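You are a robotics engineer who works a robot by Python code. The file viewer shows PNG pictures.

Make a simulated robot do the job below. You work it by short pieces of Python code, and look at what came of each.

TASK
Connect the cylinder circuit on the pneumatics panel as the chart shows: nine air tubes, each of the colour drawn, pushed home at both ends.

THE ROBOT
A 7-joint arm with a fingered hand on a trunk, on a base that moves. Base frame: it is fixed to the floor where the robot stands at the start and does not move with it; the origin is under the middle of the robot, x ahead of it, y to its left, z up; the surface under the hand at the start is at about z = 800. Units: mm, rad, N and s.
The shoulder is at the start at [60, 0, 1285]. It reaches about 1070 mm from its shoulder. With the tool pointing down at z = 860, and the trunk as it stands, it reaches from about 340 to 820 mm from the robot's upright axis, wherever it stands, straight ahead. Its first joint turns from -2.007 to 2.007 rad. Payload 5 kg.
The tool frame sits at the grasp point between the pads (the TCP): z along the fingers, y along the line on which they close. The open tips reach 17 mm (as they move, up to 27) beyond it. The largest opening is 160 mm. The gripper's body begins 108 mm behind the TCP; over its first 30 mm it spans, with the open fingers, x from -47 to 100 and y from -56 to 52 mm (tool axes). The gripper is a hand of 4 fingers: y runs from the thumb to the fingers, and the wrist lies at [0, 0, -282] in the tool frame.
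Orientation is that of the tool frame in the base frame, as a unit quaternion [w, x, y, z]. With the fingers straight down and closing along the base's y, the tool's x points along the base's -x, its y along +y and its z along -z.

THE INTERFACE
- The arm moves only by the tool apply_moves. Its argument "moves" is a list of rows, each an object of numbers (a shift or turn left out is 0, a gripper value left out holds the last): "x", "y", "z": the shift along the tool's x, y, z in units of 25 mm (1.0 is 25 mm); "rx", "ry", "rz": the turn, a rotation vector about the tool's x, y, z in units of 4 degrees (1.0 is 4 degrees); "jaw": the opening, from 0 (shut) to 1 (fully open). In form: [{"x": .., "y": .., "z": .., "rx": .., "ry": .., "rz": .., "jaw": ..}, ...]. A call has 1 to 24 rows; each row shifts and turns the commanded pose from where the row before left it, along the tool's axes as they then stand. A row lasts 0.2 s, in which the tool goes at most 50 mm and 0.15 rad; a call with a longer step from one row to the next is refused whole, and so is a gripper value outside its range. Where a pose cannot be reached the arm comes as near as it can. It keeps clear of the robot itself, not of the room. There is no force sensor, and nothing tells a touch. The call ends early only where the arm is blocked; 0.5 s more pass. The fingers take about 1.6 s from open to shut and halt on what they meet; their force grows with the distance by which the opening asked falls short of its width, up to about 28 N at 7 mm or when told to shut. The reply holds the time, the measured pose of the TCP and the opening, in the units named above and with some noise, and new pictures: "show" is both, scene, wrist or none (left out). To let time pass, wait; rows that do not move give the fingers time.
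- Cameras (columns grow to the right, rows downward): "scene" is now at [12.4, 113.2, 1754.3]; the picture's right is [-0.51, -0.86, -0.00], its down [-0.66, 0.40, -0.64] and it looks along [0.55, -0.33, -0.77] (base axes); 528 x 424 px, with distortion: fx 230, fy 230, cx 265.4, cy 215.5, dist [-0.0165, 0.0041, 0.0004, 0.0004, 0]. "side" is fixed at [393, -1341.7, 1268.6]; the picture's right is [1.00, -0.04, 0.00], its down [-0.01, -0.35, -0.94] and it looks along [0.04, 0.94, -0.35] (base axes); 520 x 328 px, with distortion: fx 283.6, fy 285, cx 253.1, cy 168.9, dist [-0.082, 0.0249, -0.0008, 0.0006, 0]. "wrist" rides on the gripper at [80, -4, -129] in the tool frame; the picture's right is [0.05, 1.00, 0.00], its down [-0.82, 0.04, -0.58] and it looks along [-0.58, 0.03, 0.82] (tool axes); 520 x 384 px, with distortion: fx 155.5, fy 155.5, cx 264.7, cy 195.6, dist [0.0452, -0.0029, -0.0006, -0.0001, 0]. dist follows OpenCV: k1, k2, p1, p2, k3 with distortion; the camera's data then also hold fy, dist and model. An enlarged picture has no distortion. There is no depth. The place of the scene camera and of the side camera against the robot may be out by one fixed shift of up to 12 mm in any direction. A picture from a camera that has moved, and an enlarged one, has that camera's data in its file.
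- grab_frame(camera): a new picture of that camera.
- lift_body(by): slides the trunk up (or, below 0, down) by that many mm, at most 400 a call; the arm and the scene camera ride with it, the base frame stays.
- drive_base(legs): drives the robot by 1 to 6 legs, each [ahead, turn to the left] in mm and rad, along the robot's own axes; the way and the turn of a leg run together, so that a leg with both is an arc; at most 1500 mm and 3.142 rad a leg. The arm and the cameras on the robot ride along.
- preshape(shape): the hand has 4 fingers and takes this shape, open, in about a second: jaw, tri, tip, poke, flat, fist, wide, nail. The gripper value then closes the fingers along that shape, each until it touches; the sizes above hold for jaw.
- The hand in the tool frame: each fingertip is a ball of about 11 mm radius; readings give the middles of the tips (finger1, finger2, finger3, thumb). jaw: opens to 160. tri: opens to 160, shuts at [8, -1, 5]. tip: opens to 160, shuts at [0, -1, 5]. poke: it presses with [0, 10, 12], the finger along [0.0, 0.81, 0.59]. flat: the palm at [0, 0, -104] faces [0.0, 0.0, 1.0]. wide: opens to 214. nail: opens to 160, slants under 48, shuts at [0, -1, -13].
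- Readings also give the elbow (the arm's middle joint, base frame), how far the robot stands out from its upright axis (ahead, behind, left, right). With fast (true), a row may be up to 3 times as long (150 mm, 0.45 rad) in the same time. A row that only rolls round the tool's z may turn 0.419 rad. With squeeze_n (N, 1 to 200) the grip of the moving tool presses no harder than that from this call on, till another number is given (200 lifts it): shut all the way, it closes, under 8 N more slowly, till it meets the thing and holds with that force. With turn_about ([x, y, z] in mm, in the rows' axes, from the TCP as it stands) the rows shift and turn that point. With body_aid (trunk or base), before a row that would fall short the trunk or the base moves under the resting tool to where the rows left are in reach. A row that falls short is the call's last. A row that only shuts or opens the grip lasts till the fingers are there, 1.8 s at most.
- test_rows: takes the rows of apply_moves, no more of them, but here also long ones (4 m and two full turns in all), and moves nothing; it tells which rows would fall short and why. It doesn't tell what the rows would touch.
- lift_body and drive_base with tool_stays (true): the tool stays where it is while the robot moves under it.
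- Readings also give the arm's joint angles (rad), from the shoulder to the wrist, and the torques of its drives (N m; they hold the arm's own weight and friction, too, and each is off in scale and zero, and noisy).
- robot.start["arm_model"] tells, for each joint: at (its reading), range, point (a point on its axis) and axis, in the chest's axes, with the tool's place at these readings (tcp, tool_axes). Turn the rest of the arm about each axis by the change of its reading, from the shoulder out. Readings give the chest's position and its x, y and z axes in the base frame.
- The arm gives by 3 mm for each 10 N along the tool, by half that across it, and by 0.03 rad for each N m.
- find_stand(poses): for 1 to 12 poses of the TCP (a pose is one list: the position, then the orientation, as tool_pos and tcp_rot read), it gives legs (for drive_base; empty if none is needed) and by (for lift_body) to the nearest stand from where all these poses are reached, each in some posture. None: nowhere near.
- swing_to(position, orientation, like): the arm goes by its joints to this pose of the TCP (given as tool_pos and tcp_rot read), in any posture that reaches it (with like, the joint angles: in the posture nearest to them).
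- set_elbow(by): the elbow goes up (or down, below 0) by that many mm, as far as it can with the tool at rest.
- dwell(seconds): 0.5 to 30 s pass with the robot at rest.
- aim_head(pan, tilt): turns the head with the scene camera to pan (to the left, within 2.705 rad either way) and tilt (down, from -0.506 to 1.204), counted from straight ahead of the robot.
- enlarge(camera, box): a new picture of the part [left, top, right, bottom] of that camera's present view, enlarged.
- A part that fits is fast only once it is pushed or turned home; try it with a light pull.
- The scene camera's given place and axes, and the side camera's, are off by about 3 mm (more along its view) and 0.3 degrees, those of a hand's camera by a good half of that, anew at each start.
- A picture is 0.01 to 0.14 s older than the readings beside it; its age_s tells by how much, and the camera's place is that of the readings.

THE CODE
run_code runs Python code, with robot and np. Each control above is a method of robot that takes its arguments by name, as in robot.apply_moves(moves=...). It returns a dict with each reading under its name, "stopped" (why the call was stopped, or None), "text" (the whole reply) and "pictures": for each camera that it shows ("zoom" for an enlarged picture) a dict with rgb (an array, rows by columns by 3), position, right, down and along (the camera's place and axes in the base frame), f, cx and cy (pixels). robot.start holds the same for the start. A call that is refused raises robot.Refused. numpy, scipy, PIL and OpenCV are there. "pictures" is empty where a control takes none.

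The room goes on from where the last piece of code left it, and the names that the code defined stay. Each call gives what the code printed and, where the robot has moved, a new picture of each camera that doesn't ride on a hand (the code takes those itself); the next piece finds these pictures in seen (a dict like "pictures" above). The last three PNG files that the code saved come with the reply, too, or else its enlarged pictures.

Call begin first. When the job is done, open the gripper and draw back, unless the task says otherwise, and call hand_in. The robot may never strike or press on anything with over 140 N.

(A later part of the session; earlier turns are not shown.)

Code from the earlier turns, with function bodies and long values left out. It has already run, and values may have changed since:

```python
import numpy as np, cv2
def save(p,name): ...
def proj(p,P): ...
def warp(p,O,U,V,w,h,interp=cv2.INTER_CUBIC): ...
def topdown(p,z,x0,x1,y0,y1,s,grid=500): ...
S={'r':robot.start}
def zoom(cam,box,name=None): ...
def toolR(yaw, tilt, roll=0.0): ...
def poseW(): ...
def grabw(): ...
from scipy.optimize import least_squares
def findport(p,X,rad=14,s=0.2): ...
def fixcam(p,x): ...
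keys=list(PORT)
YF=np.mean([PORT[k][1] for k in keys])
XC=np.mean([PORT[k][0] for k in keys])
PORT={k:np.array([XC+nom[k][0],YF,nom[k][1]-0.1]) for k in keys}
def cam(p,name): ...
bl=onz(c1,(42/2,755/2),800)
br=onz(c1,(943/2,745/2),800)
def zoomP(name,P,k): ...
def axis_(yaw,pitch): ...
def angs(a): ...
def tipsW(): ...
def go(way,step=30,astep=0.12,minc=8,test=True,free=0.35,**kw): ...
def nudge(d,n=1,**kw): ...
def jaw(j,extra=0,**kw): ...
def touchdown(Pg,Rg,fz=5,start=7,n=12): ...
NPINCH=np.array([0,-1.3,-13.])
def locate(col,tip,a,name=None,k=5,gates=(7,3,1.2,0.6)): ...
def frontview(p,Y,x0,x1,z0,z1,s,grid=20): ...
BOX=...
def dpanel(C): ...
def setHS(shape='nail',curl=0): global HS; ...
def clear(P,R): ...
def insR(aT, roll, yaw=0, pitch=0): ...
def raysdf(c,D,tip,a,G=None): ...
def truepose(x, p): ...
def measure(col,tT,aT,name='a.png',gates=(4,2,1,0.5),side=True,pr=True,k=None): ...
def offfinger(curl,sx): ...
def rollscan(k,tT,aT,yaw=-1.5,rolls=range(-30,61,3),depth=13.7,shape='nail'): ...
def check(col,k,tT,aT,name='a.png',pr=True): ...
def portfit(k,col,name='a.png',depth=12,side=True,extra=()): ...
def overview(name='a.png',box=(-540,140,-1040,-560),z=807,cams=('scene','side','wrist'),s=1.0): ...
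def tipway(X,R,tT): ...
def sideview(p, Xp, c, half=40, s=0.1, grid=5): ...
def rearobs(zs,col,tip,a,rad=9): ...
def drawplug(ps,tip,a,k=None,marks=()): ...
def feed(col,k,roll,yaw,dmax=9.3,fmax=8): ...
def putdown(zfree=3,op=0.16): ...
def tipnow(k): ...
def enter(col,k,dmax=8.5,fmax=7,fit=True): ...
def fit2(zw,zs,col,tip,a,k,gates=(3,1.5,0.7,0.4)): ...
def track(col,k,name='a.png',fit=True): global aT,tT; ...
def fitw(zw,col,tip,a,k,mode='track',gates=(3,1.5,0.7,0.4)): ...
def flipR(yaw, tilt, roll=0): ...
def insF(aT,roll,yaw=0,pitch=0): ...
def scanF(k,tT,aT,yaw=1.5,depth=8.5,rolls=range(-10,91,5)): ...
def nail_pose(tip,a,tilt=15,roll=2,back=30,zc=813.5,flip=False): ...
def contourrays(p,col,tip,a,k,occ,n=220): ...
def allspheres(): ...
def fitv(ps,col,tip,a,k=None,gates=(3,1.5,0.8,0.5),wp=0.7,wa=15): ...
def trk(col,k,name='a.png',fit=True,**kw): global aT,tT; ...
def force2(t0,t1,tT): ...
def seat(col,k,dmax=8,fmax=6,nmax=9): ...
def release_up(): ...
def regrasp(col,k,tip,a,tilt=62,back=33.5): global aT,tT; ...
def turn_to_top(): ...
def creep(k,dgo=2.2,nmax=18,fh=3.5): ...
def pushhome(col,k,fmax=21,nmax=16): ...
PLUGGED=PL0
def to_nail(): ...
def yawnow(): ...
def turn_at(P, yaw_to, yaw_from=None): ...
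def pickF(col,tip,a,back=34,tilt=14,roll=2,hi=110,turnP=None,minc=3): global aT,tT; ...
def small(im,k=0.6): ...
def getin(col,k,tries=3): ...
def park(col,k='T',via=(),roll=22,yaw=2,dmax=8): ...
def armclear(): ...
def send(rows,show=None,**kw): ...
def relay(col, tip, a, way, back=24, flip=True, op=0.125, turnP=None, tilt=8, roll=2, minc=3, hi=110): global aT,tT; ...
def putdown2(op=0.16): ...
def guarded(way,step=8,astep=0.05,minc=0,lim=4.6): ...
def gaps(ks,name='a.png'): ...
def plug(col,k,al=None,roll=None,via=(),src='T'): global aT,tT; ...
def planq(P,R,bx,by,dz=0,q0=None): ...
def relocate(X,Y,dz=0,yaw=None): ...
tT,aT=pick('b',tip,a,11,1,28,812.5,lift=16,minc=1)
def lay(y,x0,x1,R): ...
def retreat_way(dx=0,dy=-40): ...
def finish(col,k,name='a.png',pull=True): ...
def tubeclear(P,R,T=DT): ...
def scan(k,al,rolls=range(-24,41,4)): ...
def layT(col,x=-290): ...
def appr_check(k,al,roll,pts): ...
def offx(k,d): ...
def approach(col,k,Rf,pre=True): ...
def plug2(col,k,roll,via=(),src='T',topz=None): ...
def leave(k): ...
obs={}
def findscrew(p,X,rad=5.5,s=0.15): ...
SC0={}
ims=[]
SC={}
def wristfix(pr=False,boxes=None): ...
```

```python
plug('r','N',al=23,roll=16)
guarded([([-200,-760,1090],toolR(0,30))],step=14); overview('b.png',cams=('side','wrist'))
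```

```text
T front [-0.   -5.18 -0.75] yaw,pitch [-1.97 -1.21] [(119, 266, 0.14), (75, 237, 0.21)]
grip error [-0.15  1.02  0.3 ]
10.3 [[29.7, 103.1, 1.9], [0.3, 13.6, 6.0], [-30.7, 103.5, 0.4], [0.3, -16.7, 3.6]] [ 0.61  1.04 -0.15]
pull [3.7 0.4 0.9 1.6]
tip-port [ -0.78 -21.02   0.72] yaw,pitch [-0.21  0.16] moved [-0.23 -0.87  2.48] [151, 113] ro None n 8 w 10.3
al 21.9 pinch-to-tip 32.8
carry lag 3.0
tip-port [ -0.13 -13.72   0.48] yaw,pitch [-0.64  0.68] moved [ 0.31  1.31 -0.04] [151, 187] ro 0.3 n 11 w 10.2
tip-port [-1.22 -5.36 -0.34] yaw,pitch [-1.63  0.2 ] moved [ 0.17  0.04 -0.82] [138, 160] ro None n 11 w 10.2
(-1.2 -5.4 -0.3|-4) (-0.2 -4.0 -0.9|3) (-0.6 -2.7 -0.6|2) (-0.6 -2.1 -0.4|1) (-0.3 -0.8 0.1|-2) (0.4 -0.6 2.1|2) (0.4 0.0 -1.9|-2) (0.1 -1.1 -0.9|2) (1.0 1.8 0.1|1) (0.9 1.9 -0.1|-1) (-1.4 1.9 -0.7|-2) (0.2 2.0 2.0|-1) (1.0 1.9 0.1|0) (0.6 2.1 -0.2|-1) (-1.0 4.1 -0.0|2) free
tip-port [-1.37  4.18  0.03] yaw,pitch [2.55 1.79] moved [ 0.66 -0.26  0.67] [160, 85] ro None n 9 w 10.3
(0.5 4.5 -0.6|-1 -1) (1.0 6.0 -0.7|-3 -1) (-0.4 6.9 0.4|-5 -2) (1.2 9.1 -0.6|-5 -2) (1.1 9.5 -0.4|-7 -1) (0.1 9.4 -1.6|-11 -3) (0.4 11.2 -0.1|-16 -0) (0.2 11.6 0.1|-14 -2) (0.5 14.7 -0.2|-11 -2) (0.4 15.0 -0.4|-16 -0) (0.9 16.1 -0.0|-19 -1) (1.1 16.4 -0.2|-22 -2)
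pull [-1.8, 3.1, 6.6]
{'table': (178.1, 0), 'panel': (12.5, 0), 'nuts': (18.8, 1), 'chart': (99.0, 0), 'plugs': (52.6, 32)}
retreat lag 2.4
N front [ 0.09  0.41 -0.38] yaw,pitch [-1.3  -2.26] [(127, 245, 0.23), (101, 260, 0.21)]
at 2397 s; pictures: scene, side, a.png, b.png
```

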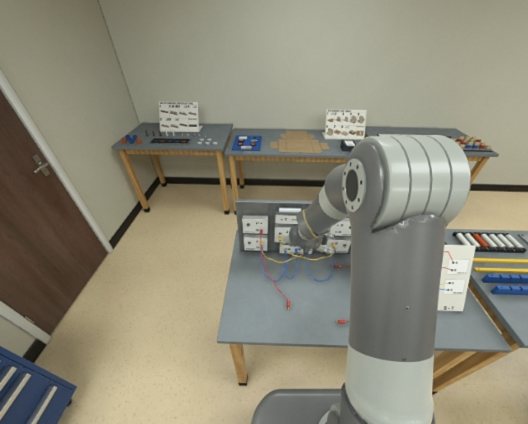

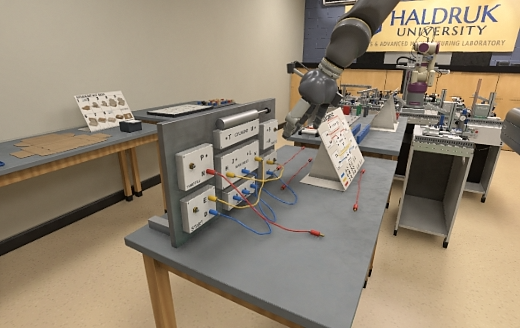

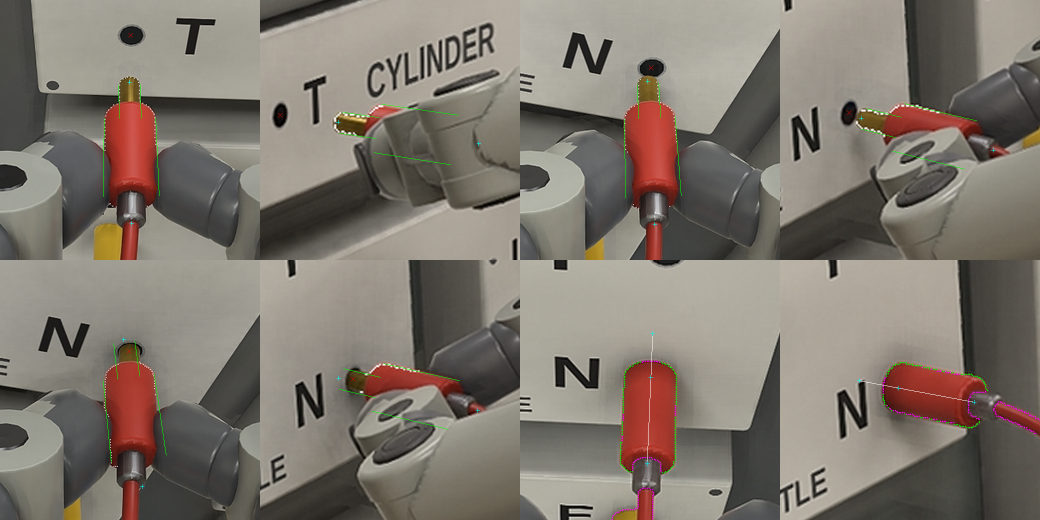

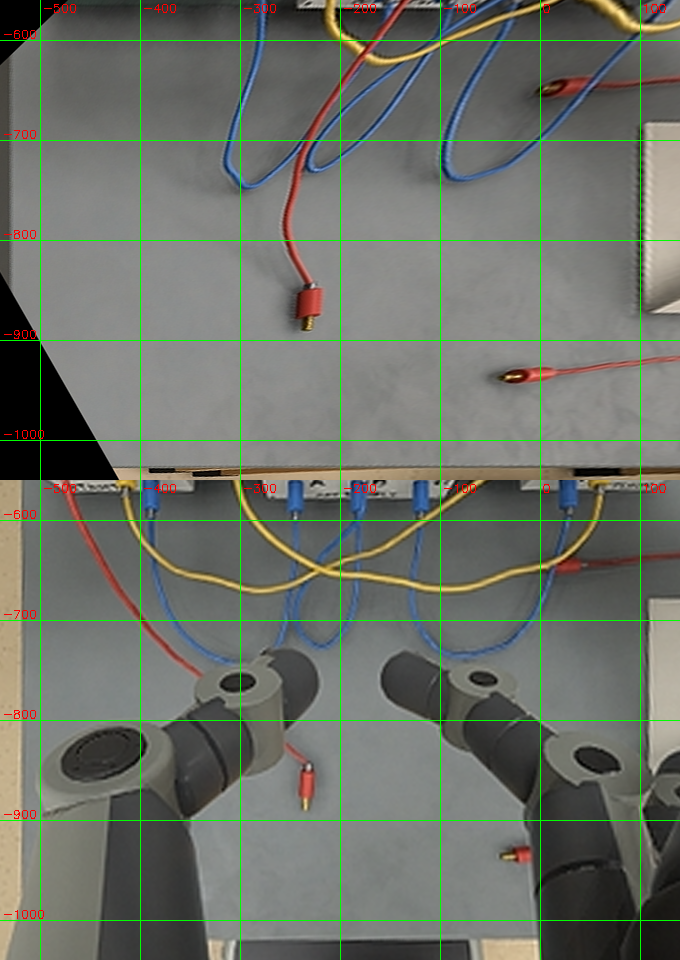

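```python
pickF('r',np.array([-233,-890,807.]),axis_(np.radians(-179),0),turnP=[-230,-860,1030])
save(S['pickim'],'b.png')
park('r',via=[tipway([-200,-850,900],flipR(-120,14,2),tT),tipway([-200,-800,990],flipR(-60,14,2),tT),tipway([-250,-740,1045],flipR(-15,14,2),tT)])
scan('J',21,range(0,30,2)); scan('J',26,range(0,30,2)); scan('J',31,range(0,30,2))
```

```text
clear {'table': (-0.1, 0), 'panel': (137.0, 52), 'nuts': (196.5, 52), 'chart': (99.0, 0), 'plugs': (108.9, 47)}
located [-233.77 -890.98  806.93] 175.8 [(150, 259, 0.2)]
located [-234.64 -891.49  806.96] 175.5 [(127, 228, 0.15)]
touch -2.5 [-0.21 -0.07  1.29] [813.84 826.7  813.36] [-0.71 -0.56  5.11]
closed 10.3 [[30.3, 122.8, -13.4], [-0.1, 13.3, -12.4], [-29.4, 120.4, -10.5], [0.4, -18.9, -15.2]] [810.91 819.94 812.38] [1.41 0.9  4.66]
lifted 7.7 [[29.4, 108.9, -2.1], [0.6, 13.4, -12.3], [-30.2, 106.0, -1.5], [-0.5, -18.4, -13.9]]
held w 5.7 tT [-31.16  -3.73   3.4 ] al 75.1 pinch-to-tip 34.3 [159] [ 0.02  1.06  0.16  1.62 -0.41  0.83  1.7 ]
tip-port [  3.   -44.45   3.93] yaw,pitch [-2.78  3.24] moved [-0.62 -2.55  3.09] [111, 83] ro 2.3 n 5 w 4.7
tip-port [ -1.1  -17.53   0.46] yaw,pitch [ 6.69 -0.78] moved [-1.26 -1.    1.1 ] [169, 79] ro 2.0 n 4 w 4.7
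tip-port [-0.13 -3.81  1.06] yaw,pitch [1.7  1.09] moved [-1.08  0.17  0.07] [128, 112] ro 2.2 n 4 w 4.7
(-0.1 -3.8 1.1|0) (-1.2 -2.9 -0.1|0) (-0.3 -1.9 0.6|0) (-0.7 -0.1 2.0|2) (-0.3 -3.1 0.7|-0) (1.1 -0.3 -1.9|-0) (-0.5 -0.0 -0.2|-0) (-0.8 0.2 0.6|-1) (-0.7 0.1 0.7|0) (-0.2 1.8 1.9|0) (-1.1 2.3 -1.4|-1) free
tip-port [ 0.17  1.09 -1.11] yaw,pitch [2.8 0. ] moved [0.78 0.7  1.03] [209, 91] ro 0.5 n 4 w 4.8
(0.2 1.1 -1.1|-1) (1.4 0.2 0.6|-0) (1.4 0.3 0.6|1) (0.1 3.1 -1.7|-2) free
tip-port [-0.16  3.05 -0.31] yaw,pitch [1.62 1.64] moved [-0.2  -0.44  0.37] [203, 88] ro 4.0 n 4 w 4.9
(1.5 5.4 0.4|-2 -1) (0.1 4.1 0.9|-4 -0) (0.1 4.5 0.9|-6 -1) (-0.4 7.9 1.6|-6 -1)
tip-port [0.01 7.28 0.2 ] yaw,pitch [-0.65  4.14] moved [ 1.35 -0.17 -1.9 ] [206, 123] ro None n 4 w 3.6
T front [ 0.11 -6.08 -0.52] yaw,pitch [-0.75  3.73] [(75, 240, 0.24), (98, 246, 0.22)]
J 21 0:-3pl/-3 2:-3pl/-3 4:-1pl/-1 6:2pl/2 8:4pa/5 10:2pa/9 12:0pa/12 14:-1pa/11 16:-1pa/10 18:-1pa/9 20:-1pa/8 22:-1pa/7 24:-1pa/6 26:-1pa/5 28:-1pa/4
J 26 0:-3pa/-2 2:-3pa/-1 4:-2pa/1 6:-0pa/4 8:2pa/7 10:1pa/11 12:-1pa/13 14:-3pa/12 16:-3pa/11 18:-3pa/10 20:-3pa/9 22:-4pa/8 24:-4pa/7 26:-4pa/6 28:-4pa/5
J 31 0:-5pa/-0 2:-5pa/1 4:-5pa/3 6:-3pa/6 8:-0pa/10 10:1pa/13 12:-2pa/15 14:-4pa/14 16:-5pa/12 18:-6pa/11 20:-6pa/10 22:-6pa/9 24:-6pa/8 26:-6pa/7 28:-6pa/6
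at 2448 s; pictures: scene, side, b.png, a.png
```

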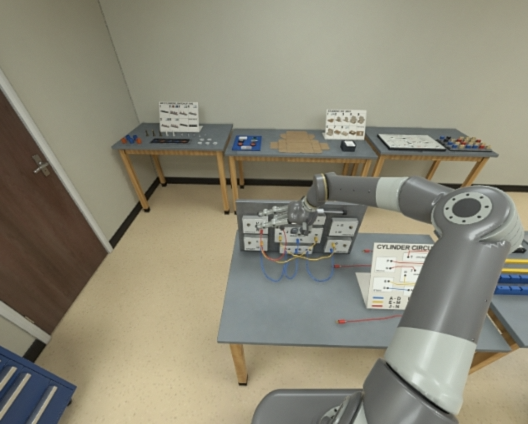

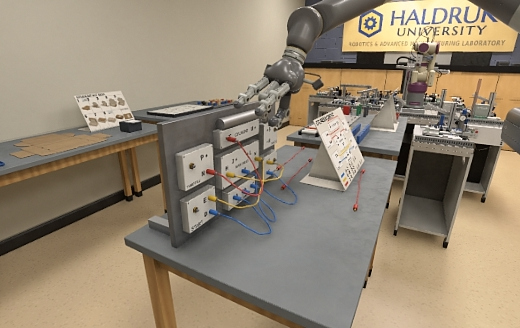

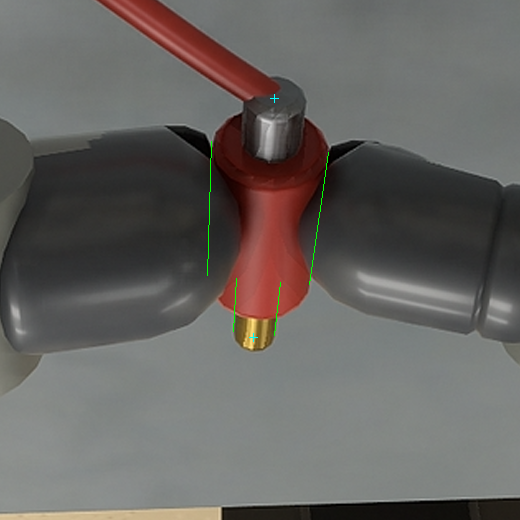

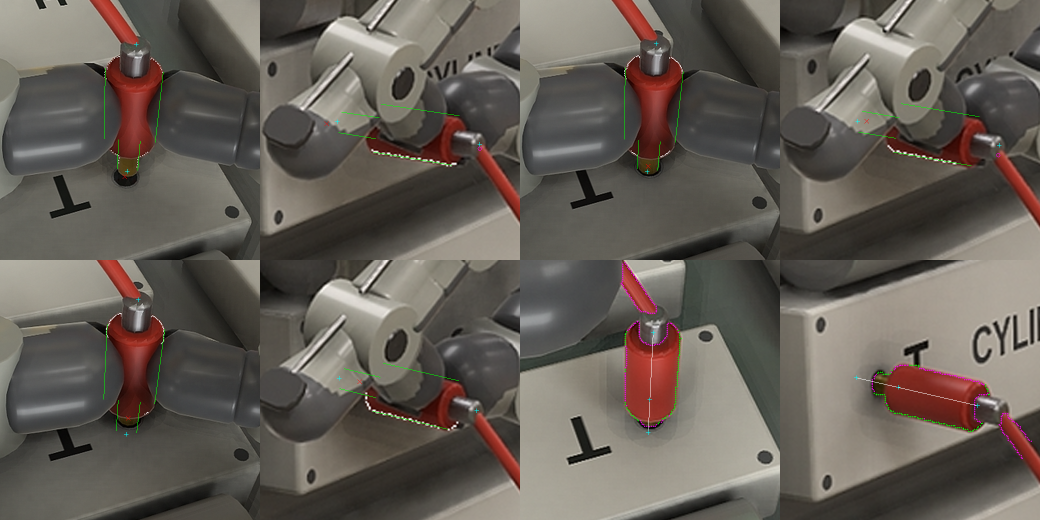

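```python
save(zoomP('side',[-280,-650,980],3.2)['rgb'],'c.png')
plug('r','J',al=25,roll=11)
guarded([([-200,-760,1090],toolR(0,30))],step=14); overview('b.png',cams=('side','wrist'))
```

```text
T front [ 0.05 -6.58 -0.83] yaw,pitch [-0.77  3.09] [(160, 262, 0.22), (92, 243, 0.23)]
grip error [1.11 0.86 0.94]
10.9 [[29.8, 104.0, 1.4], [0.6, 14.5, 6.0], [-30.1, 105.7, -0.8], [0.2, -17.2, 2.8]] [ 0.52  2.32 -0.2 ]
pull [ 5.3  0.2 -0.5  0.3]
tip-port [ -0.38 -22.65   0.55] yaw,pitch [-0.27  2.15] moved [-1.78 -1.44 -1.22] [161, 106] ro None n 8 w 10.5
al 25.5 pinch-to-tip 32.2
carry lag 2.7
tip-port [  0.96 -13.83   0.01] yaw,pitch [-0.88  1.69] moved [-0.    1.41  2.01] [148, 155] ro None n 10 w 9.0
tip-port [-0.76 -5.38 -0.44] yaw,pitch [-2.2  -0.22] moved [-0.23  1.05 -0.57] [202, 130] ro None n 9 w 9.0
(-0.8 -5.4 -0.4|-0) (-1.0 -4.7 -0.1|-2) (0.0 -3.2 0.3|-0) (-0.2 -3.2 0.5|-1) (-1.4 -0.7 0.4|1) (-0.2 -1.4 -0.4|-2) (1.3 -1.1 0.2|2) (-1.0 -0.8 0.3|-1) (-0.9 -0.2 -0.4|-3) (0.2 1.8 1.5|-2) (-0.8 1.5 1.0|-2) (0.8 4.0 -0.7|1) free
tip-port [-0.06  2.41 -0.1 ] yaw,pitch [-1.45  1.42] moved [-0.1  -1.59 -0.64] [162, 69] ro None n 8 w 9.0
(-2.1 2.9 -1.2|-3 0) (-1.1 4.9 0.5|-4 -0) (-1.1 5.9 -1.4|-3 0) (0.4 7.6 0.0|-2 -1) (0.1 8.6 0.9|-6 -0) (0.1 9.2 0.5|-8 -1) (0.3 9.6 -0.6|-12 0) (-0.0 14.2 -0.6|-11 0) (-1.3 14.9 -1.0|-12 -0) (-1.3 15.0 -0.9|-16 -1) (1.2 15.4 0.1|-17 -1) (1.3 15.7 0.2|-19 -3) (0.0 16.4 -1.0|-21 -0)
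pull [-6.2, -1.5, 2.0, 0.9, 0.4, 8.0]
{'table': (171.8, 0), 'panel': (12.5, 0), 'nuts': (124.9, 3), 'chart': (99.0, 0), 'plugs': (20.4, 1)}
retreat lag 2.9
J front [ 0.3   0.37 -0.63] yaw,pitch [-0.26 -4.16] [(116, 230, 0.17), (131, 425, 0.21)]
at 2528 s; pictures: scene, side, c.png, a.png, b.png
```

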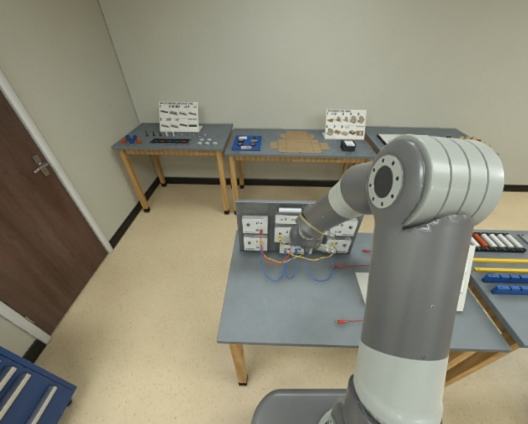

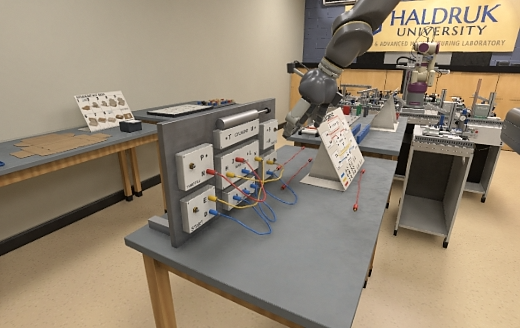

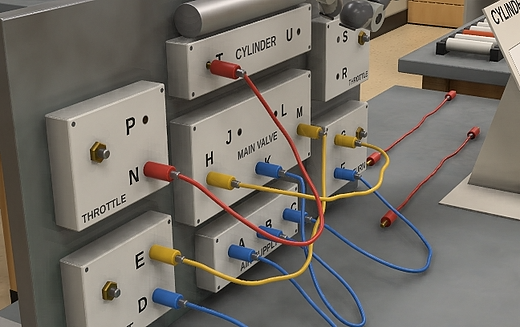

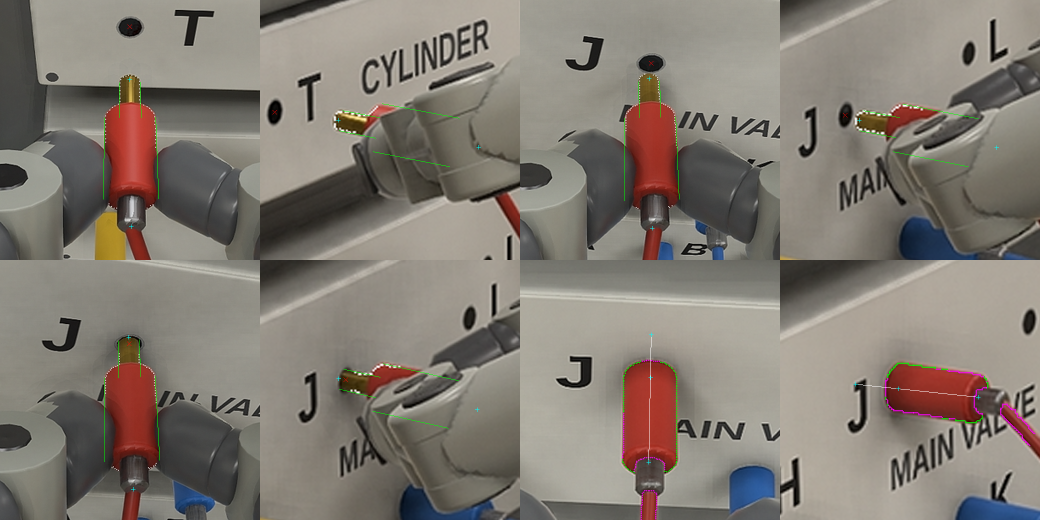

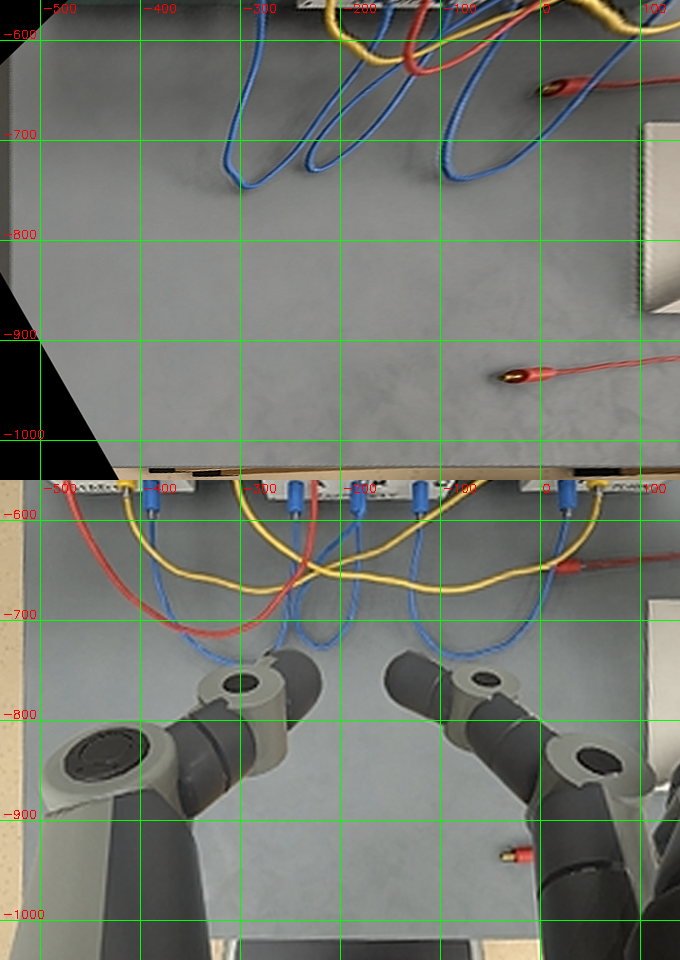

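```python
scan('L',23,range(-24,40,3)); scan('L',30,range(-24,40,3)); scan('L',38,range(-24,40,3))
pickF('r',np.array([-41,-937,807.]),axis_(np.radians(96),0),turnP=[-120,-880,1030])
save(S['pickim'],'b.png')
go([tipway([-200,-935,900],flipR(88,14,2),tT),tipway([-330,-920,1020],flipR(75,14,2),tT),tipway([-350,-890,1140],flipR(55,14,2),tT),tipway([-310,-870,1240],flipR(25,14,2),tT)],step=14,astep=0.08,minc=5)
layT('r',x=-270)
```

```text
L 23 -24:5pa/5 -21:5pa/7 -18:5pa/8 -15:5pa/10 -12:5pa/12 -9:5pa/14 -6:5pa/12 -3:5pa/10 0:5pa/9 3:5pa/8 6:5pa/7 9:5pa/6 12:3pa/6 15:-0pa/6 18:-1pa/6 21:-2pa/6 24:-2pa/6 27:-2pa/6 30:-2pa/6 33:-2pa/7 36:-3pa/8 39:-3pa/10
L 30 -24:2pa/6 -21:2pa/8 -18:2pa/10 -15:2pa/11 -12:2pa/13 -9:2pa/15 -6:2pa/14 -3:2pa/11 0:3pa/9 3:4pa/8 6:5pa/6 9:5pl/5 12:2pa/4 15:-2pa/3 18:-4pa/3 21:-5pa/3 24:-5pa/3 27:-6pa/3 30:-6pa/3 33:-6pa/4 36:-6pa/4 39:-6pa/5
L 38 -24:-1pa/7 -21:-2pa/9 -18:-2pa/11 -15:-2pa/13 -12:-2pa/14 -9:-2pa/16 -6:-2pa/16 -3:-1pa/13 0:-1pa/11 3:0pa/8 6:1pa/6 9:3pa/4 12:1pa/2 15:-2pa/1 18:-6pa/0 21:-8pa/-0 24:-9pa/-0 27:-9pa/-1 30:-9pa/-1 33:-9pa/-0 36:-9pa/-0 39:-10pa/0
clear {'table': (-0.1, 0), 'panel': (266.1, 4), 'nuts': (255.6, 52), 'chart': (67.1, 47), 'plugs': (230.3, 4)}
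Traceback (most recent call last):
  File "code136", line 2, in <module>
    pickF('r',np.array([-41,-937,807.]),axis_(np.radians(96),0),turnP=[-120,-880,1030])
    ~~~~~^^^^^^^^^^^^^^^^^^^^^^^^^^^^^^^^^^^^^^^^^^^^^^^^^^^^^^^^^^^^^^^^^^^^^^^^^^^^^^
  File "code79", line 20, in pickF
    go([(Pg+[0,0,hi],Rg),(Pg+[0,0,55],Rg)],minc=minc)
    ~~^^^^^^^^^^^^^^^^^^^^^^^^^^^^^^^^^^^^^^^^^^^^^^^
  File "code31", line 28, in go
    if 'every row' not in t: raise RuntimeError(t)
                             ^^^^^^^^^^^^^^^^^^^^^
RuntimeError: would fall short: row 2, 3 (row 2: joint 7 at its end (1 is at the shoulder); short by 58.0 mm and 0.087 rad; another posture of the arm reaches the last pose; with body_aid the robot looks for a place from which the rows are in reach)
fingertips at the last pose, as now bent (base frame): [[912.0, -537.0, 868.0], [807.0, -518.0, 868.0], [885.0, -588.0, 882.0], [762.0, -495.0, 868.0]]
at 2541 s; pictures: scene, side
```

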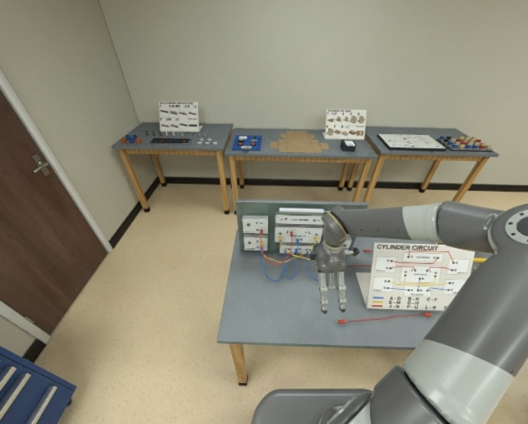

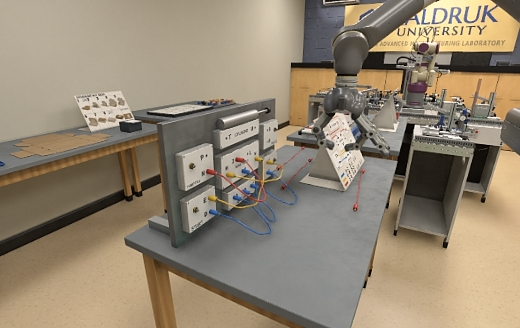

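```python
print(np.array(S['r']['joint angles']),armclear())
tip,a=relay('r',np.array([-41,-937,807.]),axis_(np.radians(96),0),[([-150,-932,835],92),([-340,-900,830],72)],back=28,flip=False,op=0.15,turnP=[-140,-890,1030])
print(tip,np.degrees(angs(a)),np.array(S['r']['joint angles']))
nudge([0,0,100],4); overview('a.png',cams=('side','wrist'))
```

```text
[ 1.01  0.87  1.13  2.04 -1.33  1.12 -2.83] 289
clear {'table': (-0.1, 0), 'panel': (210.5, 34), 'nuts': (209.8, 34), 'chart': (81.8, 35), 'plugs': (178.3, 34)}
located [ -38.84 -937.06  806.98] 95.4 [(216, 247, 0.14)]
located [ -37.59 -935.28  806.99] 95.3 [(194, 227, 0.12)]
touch -3.9 [ 0.26 -2.15 -0.46] [811.77 814.01 813.18] [-0.66 -0.02  5.49]
closed 11.3 [[29.7, 122.3, -12.3], [-0.3, 12.2, -13.1], [-29.5, 121.5, -13.4], [-0.2, -19.0, -15.2]] [812.53 812.4  813.6 ] [-0.23 -0.81  2.92]
lifted 8.1 [[29.8, 101.2, 0.9], [-0.7, 12.7, -11.0], [-30.1, 103.9, 0.0], [-0.2, -19.0, -15.2]]
[-339.6  -898.15  807.  ] [71.58  0.  ] [-0.11  0.89  0.15  2.08 -0.61  0.07  1.11]
at 2572 s; pictures: scene, side, b.png, a.png
```

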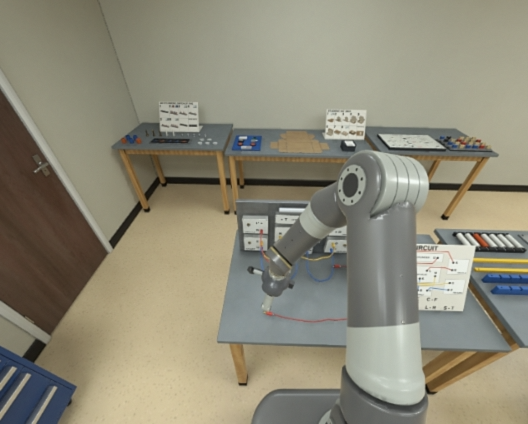

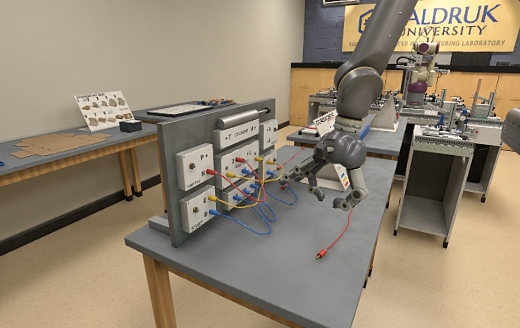

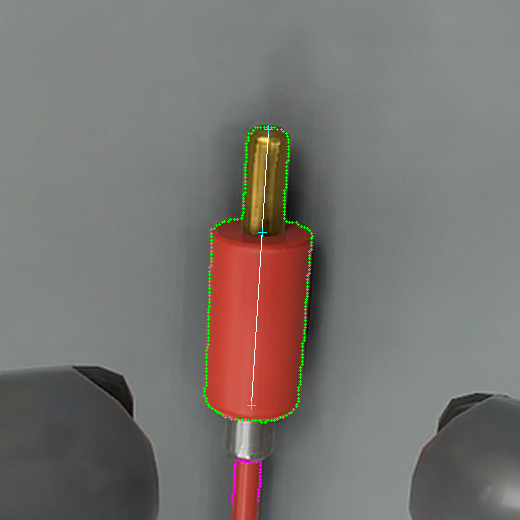

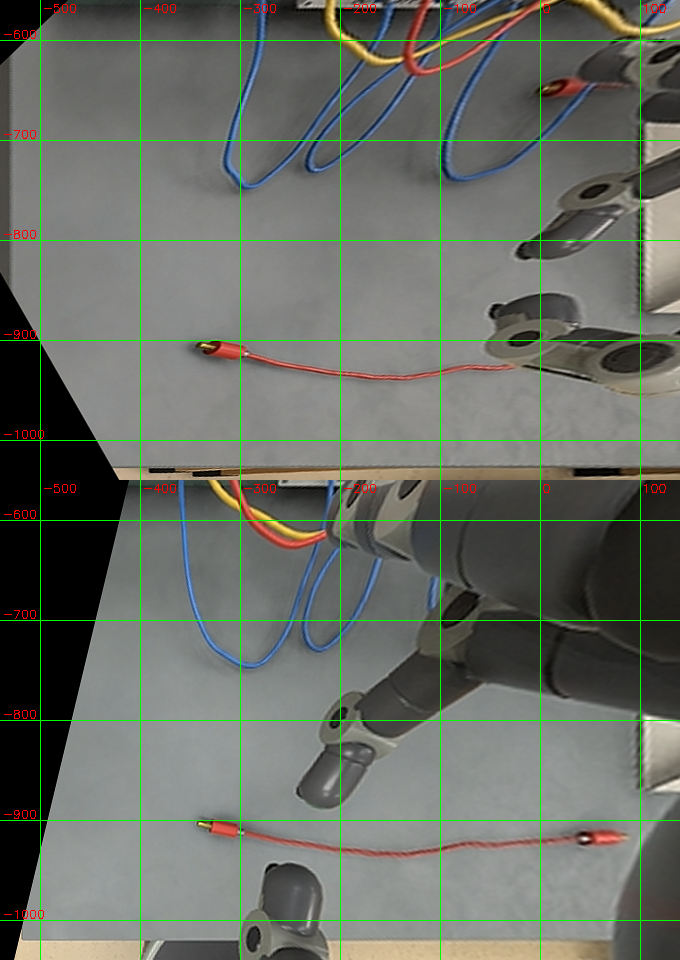

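```python
pickF('r',np.array([-341,-904,807.]),axis_(np.radians(78),0),turnP=[-310,-890,1000])
save(S['pickim'],'b.png')
go([tipway([-345,-900,960],flipR(75,14,2),tT),tipway([-340,-890,1130],flipR(55,14,2),tT),tipway([-310,-870,1240],flipR(25,14,2),tT)],step=14,astep=0.08,minc=5)
layT('r',x=-260)
```

```text
clear {'table': (-0.1, 0), 'panel': (248.2, 4), 'nuts': (265.1, 4), 'chart': (99.0, 0), 'plugs': (215.2, 4)}
located [-345.08 -902.43  806.98] 78.3 [(147, 232, 0.13)]
located [-345.74 -904.25  806.98] 78.2 [(156, 238, 0.15)]
touch -2.0 [0.55 0.44 0.19] [812.57 825.87 812.21] [0.11 0.3  4.1 ]
closed 8.9 [[29.8, 124.8, -15.1], [-0.1, 12.7, -11.3], [-30.3, 123.5, -14.9], [0.0, -19.0, -14.6]] [810.07 824.16 812.29] [-0.98  0.79  2.48]
lifted 7.1 [[29.4, 110.3, -2.9], [-0.1, 12.3, -12.1], [-30.0, 107.0, -2.6], [0.1, -18.2, -14.0]]
held w 5.2 tT [-30.77  -0.15   1.8 ] al 77.3 pinch-to-tip 33.3 [160] [ 0.51  1.16  0.74  2.03 -1.5   0.5  -1.83]
tip-port [  3.77 -42.79   4.77] yaw,pitch [-1.47  9.96] moved [ 0.57 -1.26  5.9 ] [208, 89] ro 3.7 n 5 w 3.5
tip-port [  1.23 -16.39  -0.77] yaw,pitch [1.57 0.55] moved [ 1.01  0.14 -1.7 ] [197, 112] ro 2.4 n 6 w 3.5
tip-port [-0.03 -4.26  0.44] yaw,pitch [2.01 0.26] moved [ 1.21 -1.1   0.12] [174, 122] ro 1.4 n 4 w 3.5
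(-0.0 -4.3 0.4|-1) (0.0 -4.3 -0.1|-0) (0.0 -4.4 -0.3|0) (-0.2 -3.9 1.1|-0) (-0.1 -3.8 1.0|1) (0.8 -0.5 0.7|0) (1.0 -0.4 0.7|1) (0.9 -0.2 0.4|-0) (0.9 -0.3 0.4|1) (1.0 -0.2 0.4|-0) (-0.4 1.0 -0.4|-0) (-0.2 1.6 0.6|-0) (-0.6 1.2 0.8|0) (0.4 2.5 -0.9|-1) free
tip-port [-0.19  2.61  0.15] yaw,pitch [0.65 2.06] moved [ 0.49 -0.66  2.1 ] [140, 123] ro 0.5 n 3 w 4.1
(-0.6 3.0 0.3|-1 -1) (0.8 4.8 0.3|-5 1) (0.9 5.9 -0.2|-3 0) (0.1 7.3 -0.8|-6 1) (0.1 7.3 -0.7|-4 -1) (0.3 7.8 0.7|-7 -0)
tip-port [0.7  8.68 0.05] yaw,pitch [-0.68  0.94] moved [-0.61  1.27 -1.86] [103, 127] ro 2.1 n 3 w 3.9
T front [ 0.56 -4.45 -0.06] yaw,pitch [-1.73  3.27] [(81, 245, 0.23), (84, 236, 0.23)]
at 2636 s; pictures: scene, side, b.png, a.png
```

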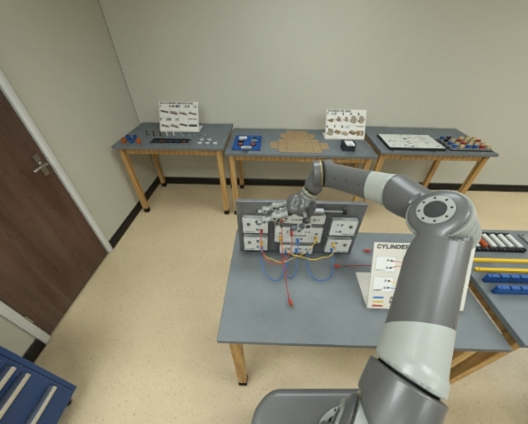

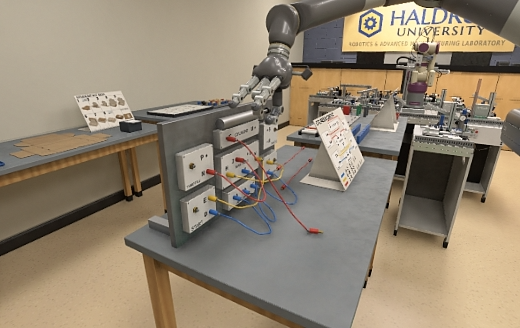

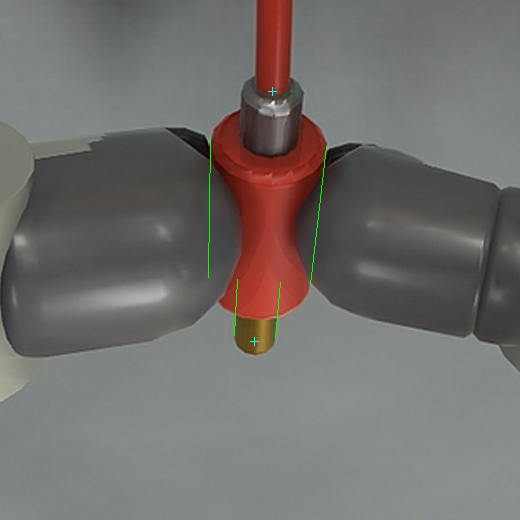

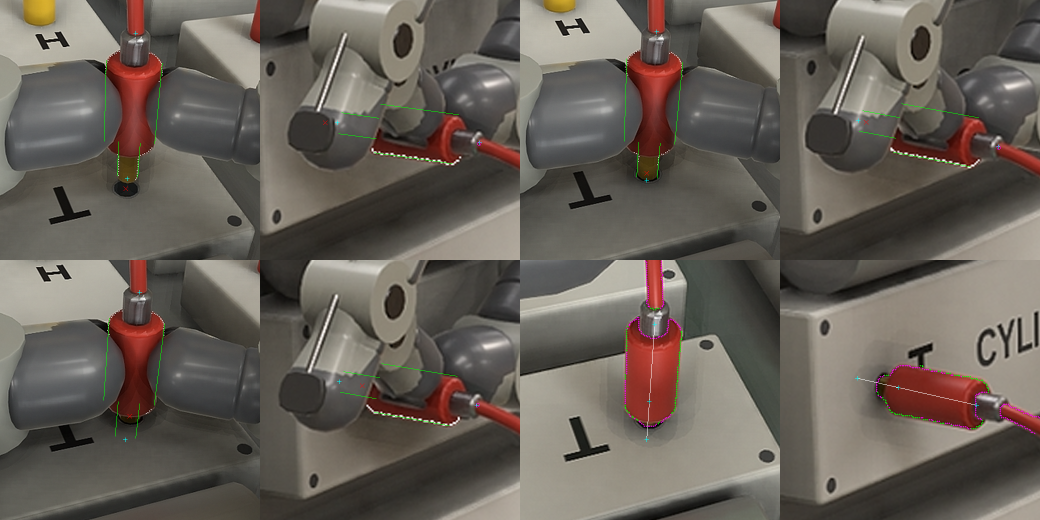

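```python
plug('r','L',al=27,roll=-8)
guarded([([-200,-760,1090],toolR(0,30))],step=14); overview('b.png',cams=('side','wrist'))
```

```text
T front [ 0.17 -5.06 -0.92] yaw,pitch [-0.95  0.24] [(145, 259, 0.2), (79, 234, 0.23)]
grip error [ 0.18 -1.5  -1.89]
10.1 [[29.5, 104.5, -0.1], [-0.2, 15.0, 5.8], [-30.2, 107.3, -2.1], [0.0, -15.5, 4.6]] [ 0.35  3.03 -1.03]
pull [5.9 1.6 3.1 1.8]
tip-port [  0.29 -21.09   0.78] yaw,pitch [1.29 0.97] moved [-0.24 -0.94  0.28] [146, 80] ro None n 7 w 10.1
al 26.3 pinch-to-tip 31.7
carry lag 2.5
tip-port [ -2.15 -14.51  -0.25] yaw,pitch [-2.81  0.57] moved [-2.61  0.52 -1.78] [228, 56] ro None n 10 w 9.9
tip-port [ 0.5  -4.29  0.36] yaw,pitch [-1.8  -0.32] moved [ 1.16 -0.67  0.41] [187, 51] ro None n 8 w 9.9
(0.5 -4.3 0.4|-0) (0.2 -2.8 -1.5|2) (-0.3 -1.9 -0.6|2) (-0.1 -1.0 -1.9|0) (-0.3 -1.9 1.0|-2) (0.1 -0.1 0.8|-3) (0.0 -0.2 0.6|-2) (0.1 -0.1 0.3|-2) (-1.8 1.6 -0.6|0) (0.8 1.1 -0.9|-2) (-0.8 1.9 -0.5|-1) (0.0 3.7 -0.2|-3) free
tip-port [-0.67  3.65 -0.07] yaw,pitch [1.28 0.12] moved [ 0.42  0.86 -0.44] [151, 0] ro None n 8 w 9.9
(0.2 3.9 -0.4|-2 -1) (-0.3 3.7 -0.8|-6 2) (0.1 6.7 -0.0|-6 2) (0.4 7.4 0.1|-6 -1) (0.4 8.7 -0.3|-6 -2) (0.8 8.0 -1.6|-11 1) (-0.4 9.9 0.4|-15 0) (0.6 13.9 -0.5|-11 0) (0.3 13.7 -1.4|-16 1) (0.1 14.0 -1.4|-17 0) (0.3 15.5 -0.1|-22 -1)
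pull [-6.9, -3.4, 1.4, 4.3]
{'table': (143.8, 32), 'panel': (11.1, 0), 'nuts': (63.4, 19), 'chart': (99.0, 0), 'plugs': (17.4, 1)}
retreat lag 2.5
L front [ 0.21  0.29 -0.62] yaw,pitch [-1.33 -4.66] [(118, 230, 0.22), (42, 247, 0.23)]
at 2722 s; pictures: scene, side, a.png, b.png
```

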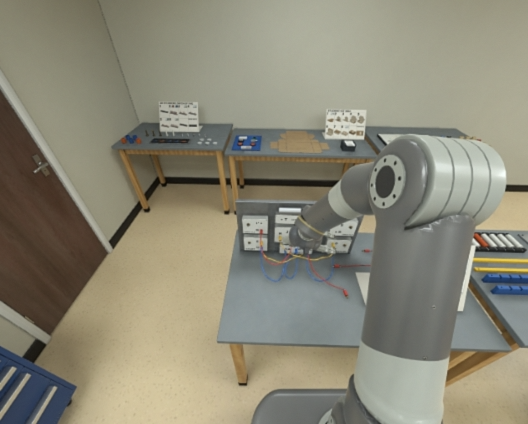

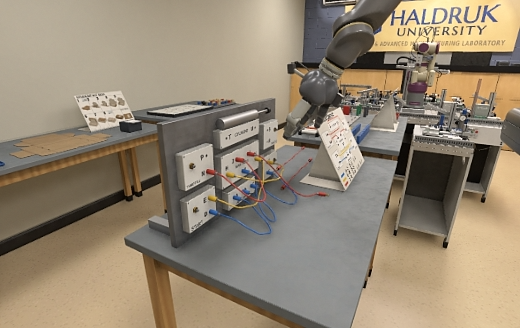

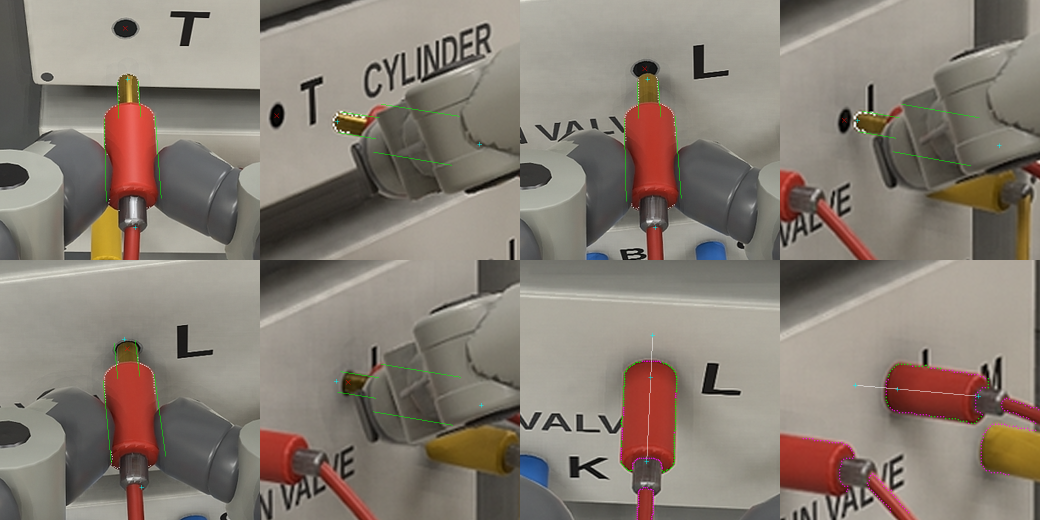

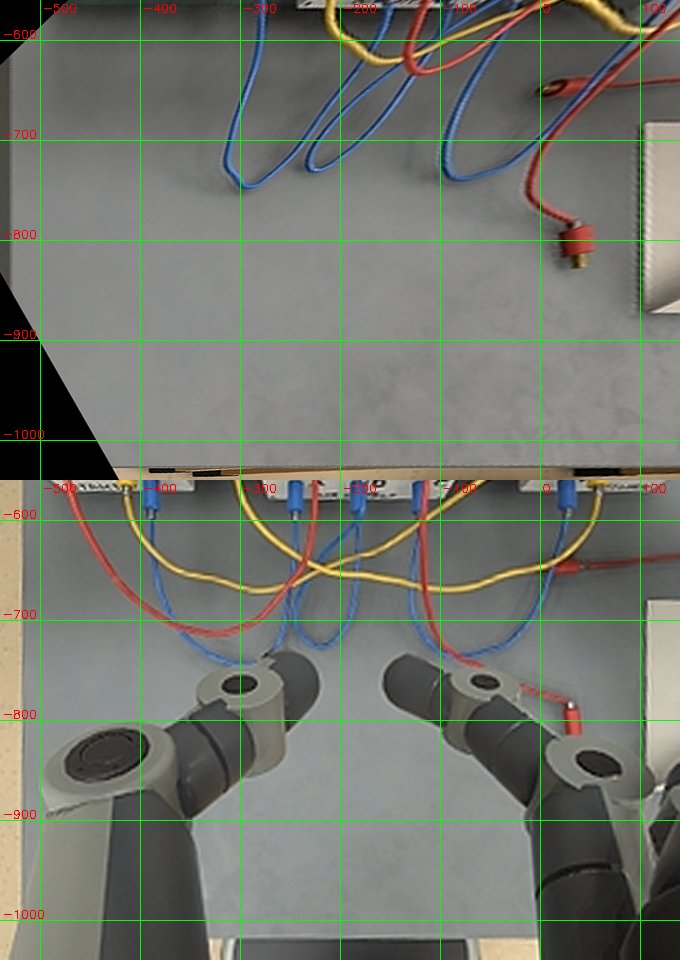

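```python
zw=zoomP('wrist',[20,-800,807],4); zc=zoomP('scene',[20,-800,807],6)
save(np.hstack([topdown(zw,807,-100,140,-900,-700,0.4,20),topdown(zc,807,-100,140,-900,-700,0.4,20)]),'a.png')
setHS('nail',0); c0=np.array([35,-802,812.5])
for ty in (185,195,205,215):
    for tilt in (0,8,16):
        for roll in (2,-1):
            R=toolR(ty,tilt,roll); c=clear(c0-R@NPINCH+[0,0,0],R); c2=clear(c0-R@NPINCH+[0,0,40],R); print(ty,tilt,roll,c['chart'],c2['chart'],c['table'],c['panel'][0])
print(bl,br)
```

```text
185 0 2 (-2.8, 4) (-2.8, 4) (-0.0, 0) 147.7
185 0 -1 (-0.8, 4) (-0.8, 4) (0.2, 7) 148.3
185 8 2 (-2.3, 4) (-2.3, 4) (-0.1, 0) 114.7
185 8 -1 (-0.3, 4) (-0.3, 4) (-3.4, 34) 115.0
185 16 2 (-1.8, 4) (-1.8, 4) (-1.0, 34) 79.0
185 16 -1 (0.1, 4) (0.1, 4) (-7.5, 34) 79.4
195 0 2 (-0.9, 4) (-0.9, 4) (-0.0, 0) 148.0
195 0 -1 (1.0, 4) (1.0, 4) (0.2, 7) 149.6
195 8 2 (0.5, 4) (0.5, 4) (-0.1, 0) 113.9
195 8 -1 (2.4, 4) (2.4, 4) (-3.4, 34) 117.1
195 16 2 (1.9, 4) (1.9, 4) (-1.0, 34) 79.2
195 16 -1 (3.8, 4) (3.8, 4) (-7.5, 34) 82.7
205 0 2 (2.8, 4) (2.8, 4) (-0.0, 0) 149.1
205 0 -1 (4.6, 4) (4.6, 4) (0.2, 7) 152.4
205 8 2 (5.1, 4) (5.1, 4) (-0.1, 0) 114.5
205 8 -1 (6.9, 4) (6.9, 4) (-3.4, 34) 120.3
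205 16 2 (7.4, 4) (7.4, 4) (-1.0, 34) 82.3
205 16 -1 (9.1, 4) (9.1, 4) (-7.5, 34) 88.0
215 0 2 (8.2, 4) (8.2, 4) (-0.0, 0) 147.8
215 0 -1 (9.8, 4) (9.8, 4) (0.2, 7) 155.1
215 8 2 (11.3, 4) (11.3, 4) (-0.1, 0) 116.5
215 8 -1 (12.9, 4) (12.9, 4) (-3.4, 34) 124.5
215 16 2 (14.4, 4) (14.4, 4) (-1.0, 34) 87.6
215 16 -1 (16.0, 4) (16.0, 4) (-7.5, 34) 95.2
[ 115.   -869.34  800.  ] [ 537.13 -870.05  800.  ]
at 2722 s; pictures: a.png
```

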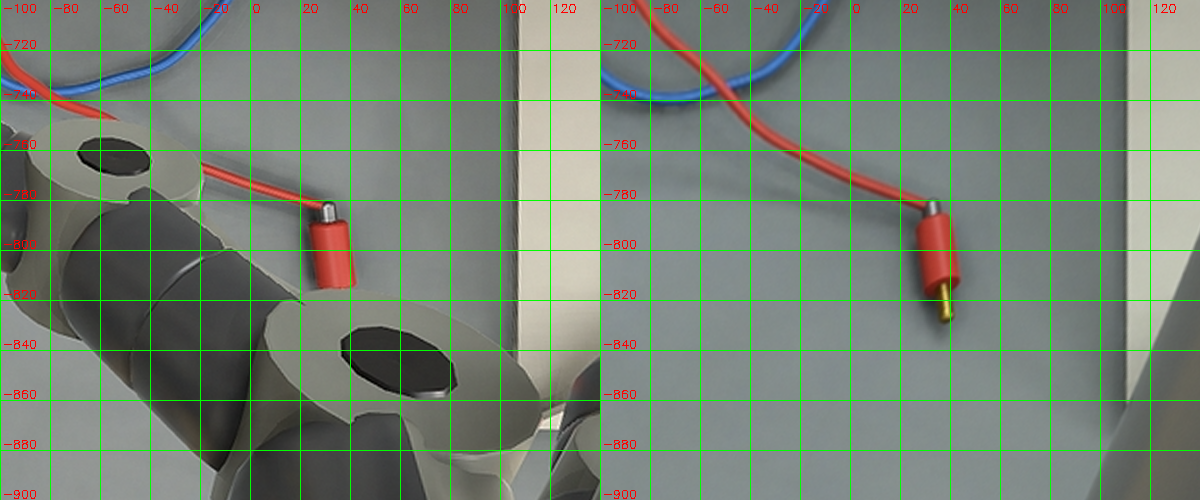

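```python
turn_at([-120,-860,1050],212); to_nail(); jaw(0.17)
tip=np.array([38,-828,807.]); a=axis_(np.radians(186),0); Rg=toolR(212,16,2.5)
def skewP(tip,a,R,back=27): c=tip-a*back; c[2]=812.5; return c-R@NPINCH
Pg=skewP(tip,a,Rg)
go([(Pg+[-50,-20,100],Rg),(Pg+[-8,0,35],Rg)],step=15,minc=6); print(armclear())
tip,a=locate('r',tip,a,gates=(9,4,1.5,0.6),name='b.png')
Pg=skewP(tip,a,Rg); print(clear(Pg,Rg)); print(tipsW())
save(zoomP('side',[40,-800,860],4)['rgb'],'a.png')
```

```text
64
located [  36.84 -827.36  806.98] -172.1 [(185, 250, 0.14)]
{'table': (-0.2, 0), 'panel': (83.2, 52), 'nuts': (80.0, 52), 'chart': (13.7, 4), 'plugs': (87.6, 49)}
[[ -61.25 -891.4   864.5 ]
 [   8.89 -814.77  847.56]
 [ -91.57 -842.78  847.73]
 [  51.65 -787.74  848.26]]
at 2739 s; pictures: scene, side, b.png, a.png
```

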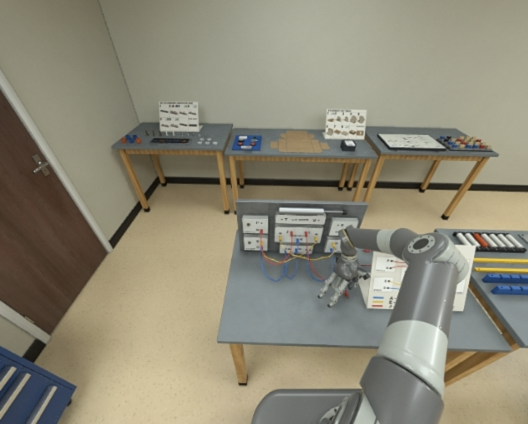

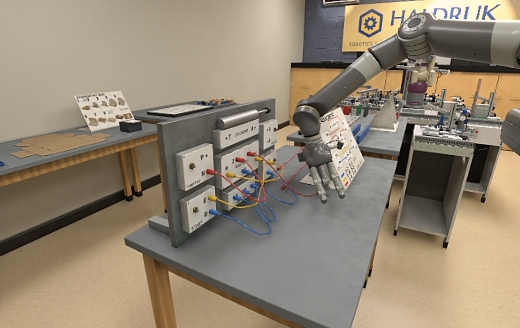

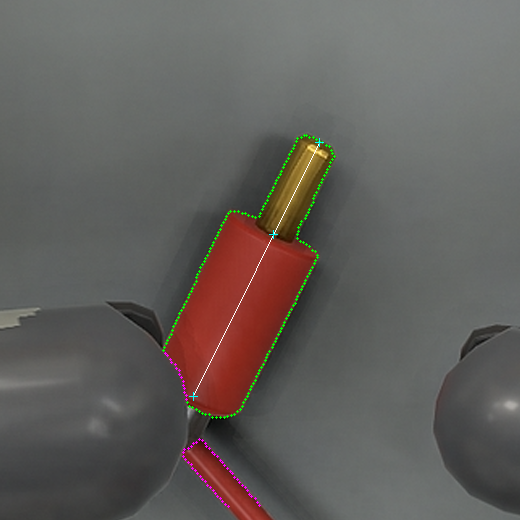

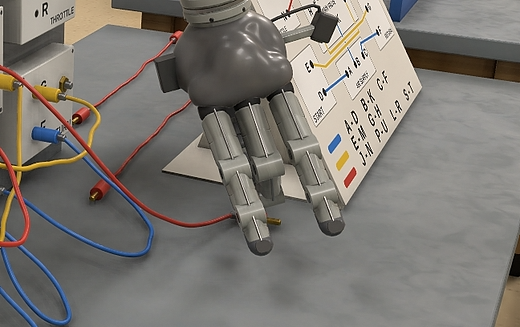

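```python
go([(Pg+[0,0,20],Rg)],minc=3,test=False); t0=touchdown(Pg,Rg,fz=4,start=5)
r=jaw(0,2,squeeze_n=5); print(r['width'])
P,R=poseW(); c=P+R@NPINCH; nudge([-6,0,16],2); print(S['r']['width']); setHS('nail',1)
P,R=poseW(); aT=R.T@axis_(np.radians(203),0); tT=NPINCH+R.T@np.array([0,0,-5.5])+aT*27
zw=zoomP('wrist',P+R@(tT-aT*16),4.5); tp,ap,info,ro,pts=fitv([zw],'r',P+R@tT,R@aT,gates=(5,3,1.5,0.6),wp=0.4,wa=6); a1=drawplug([zw],tp,ap); print(tp,np.degrees(angs(ap)),info)
tT=R.T@(tp-P); aT=R.T@ap
if S['r']['width']>4:
    go([tipway([-30,-860,835],toolR(215,12,4),tT),tipway([-130,-885,832],toolR(225,8,4),tT)],step=12,astep=0.08,minc=3)
    tip,a=putdown2(); print(tip,np.degrees(angs(a))); nudge([0,0,40],2)
zw=zoomP('wrist',[-140,-870,807],2); save(np.hstack([a1,topdown(zw,807,-260,-20,-960,-752,0.4,20)]),'a.png')
```

```text
touch -2.9 [0.2  0.37 0.63] [812.28 811.72 812.84] [ 1.72 -0.26  5.77]
8.5
5.9
[  38.57 -825.4   817.2 ] [-151.82    2.23] [210]
[-129.62 -885.31  807.  ] [-139.46    0.  ]
at 2761 s; pictures: scene, side, a.png
```

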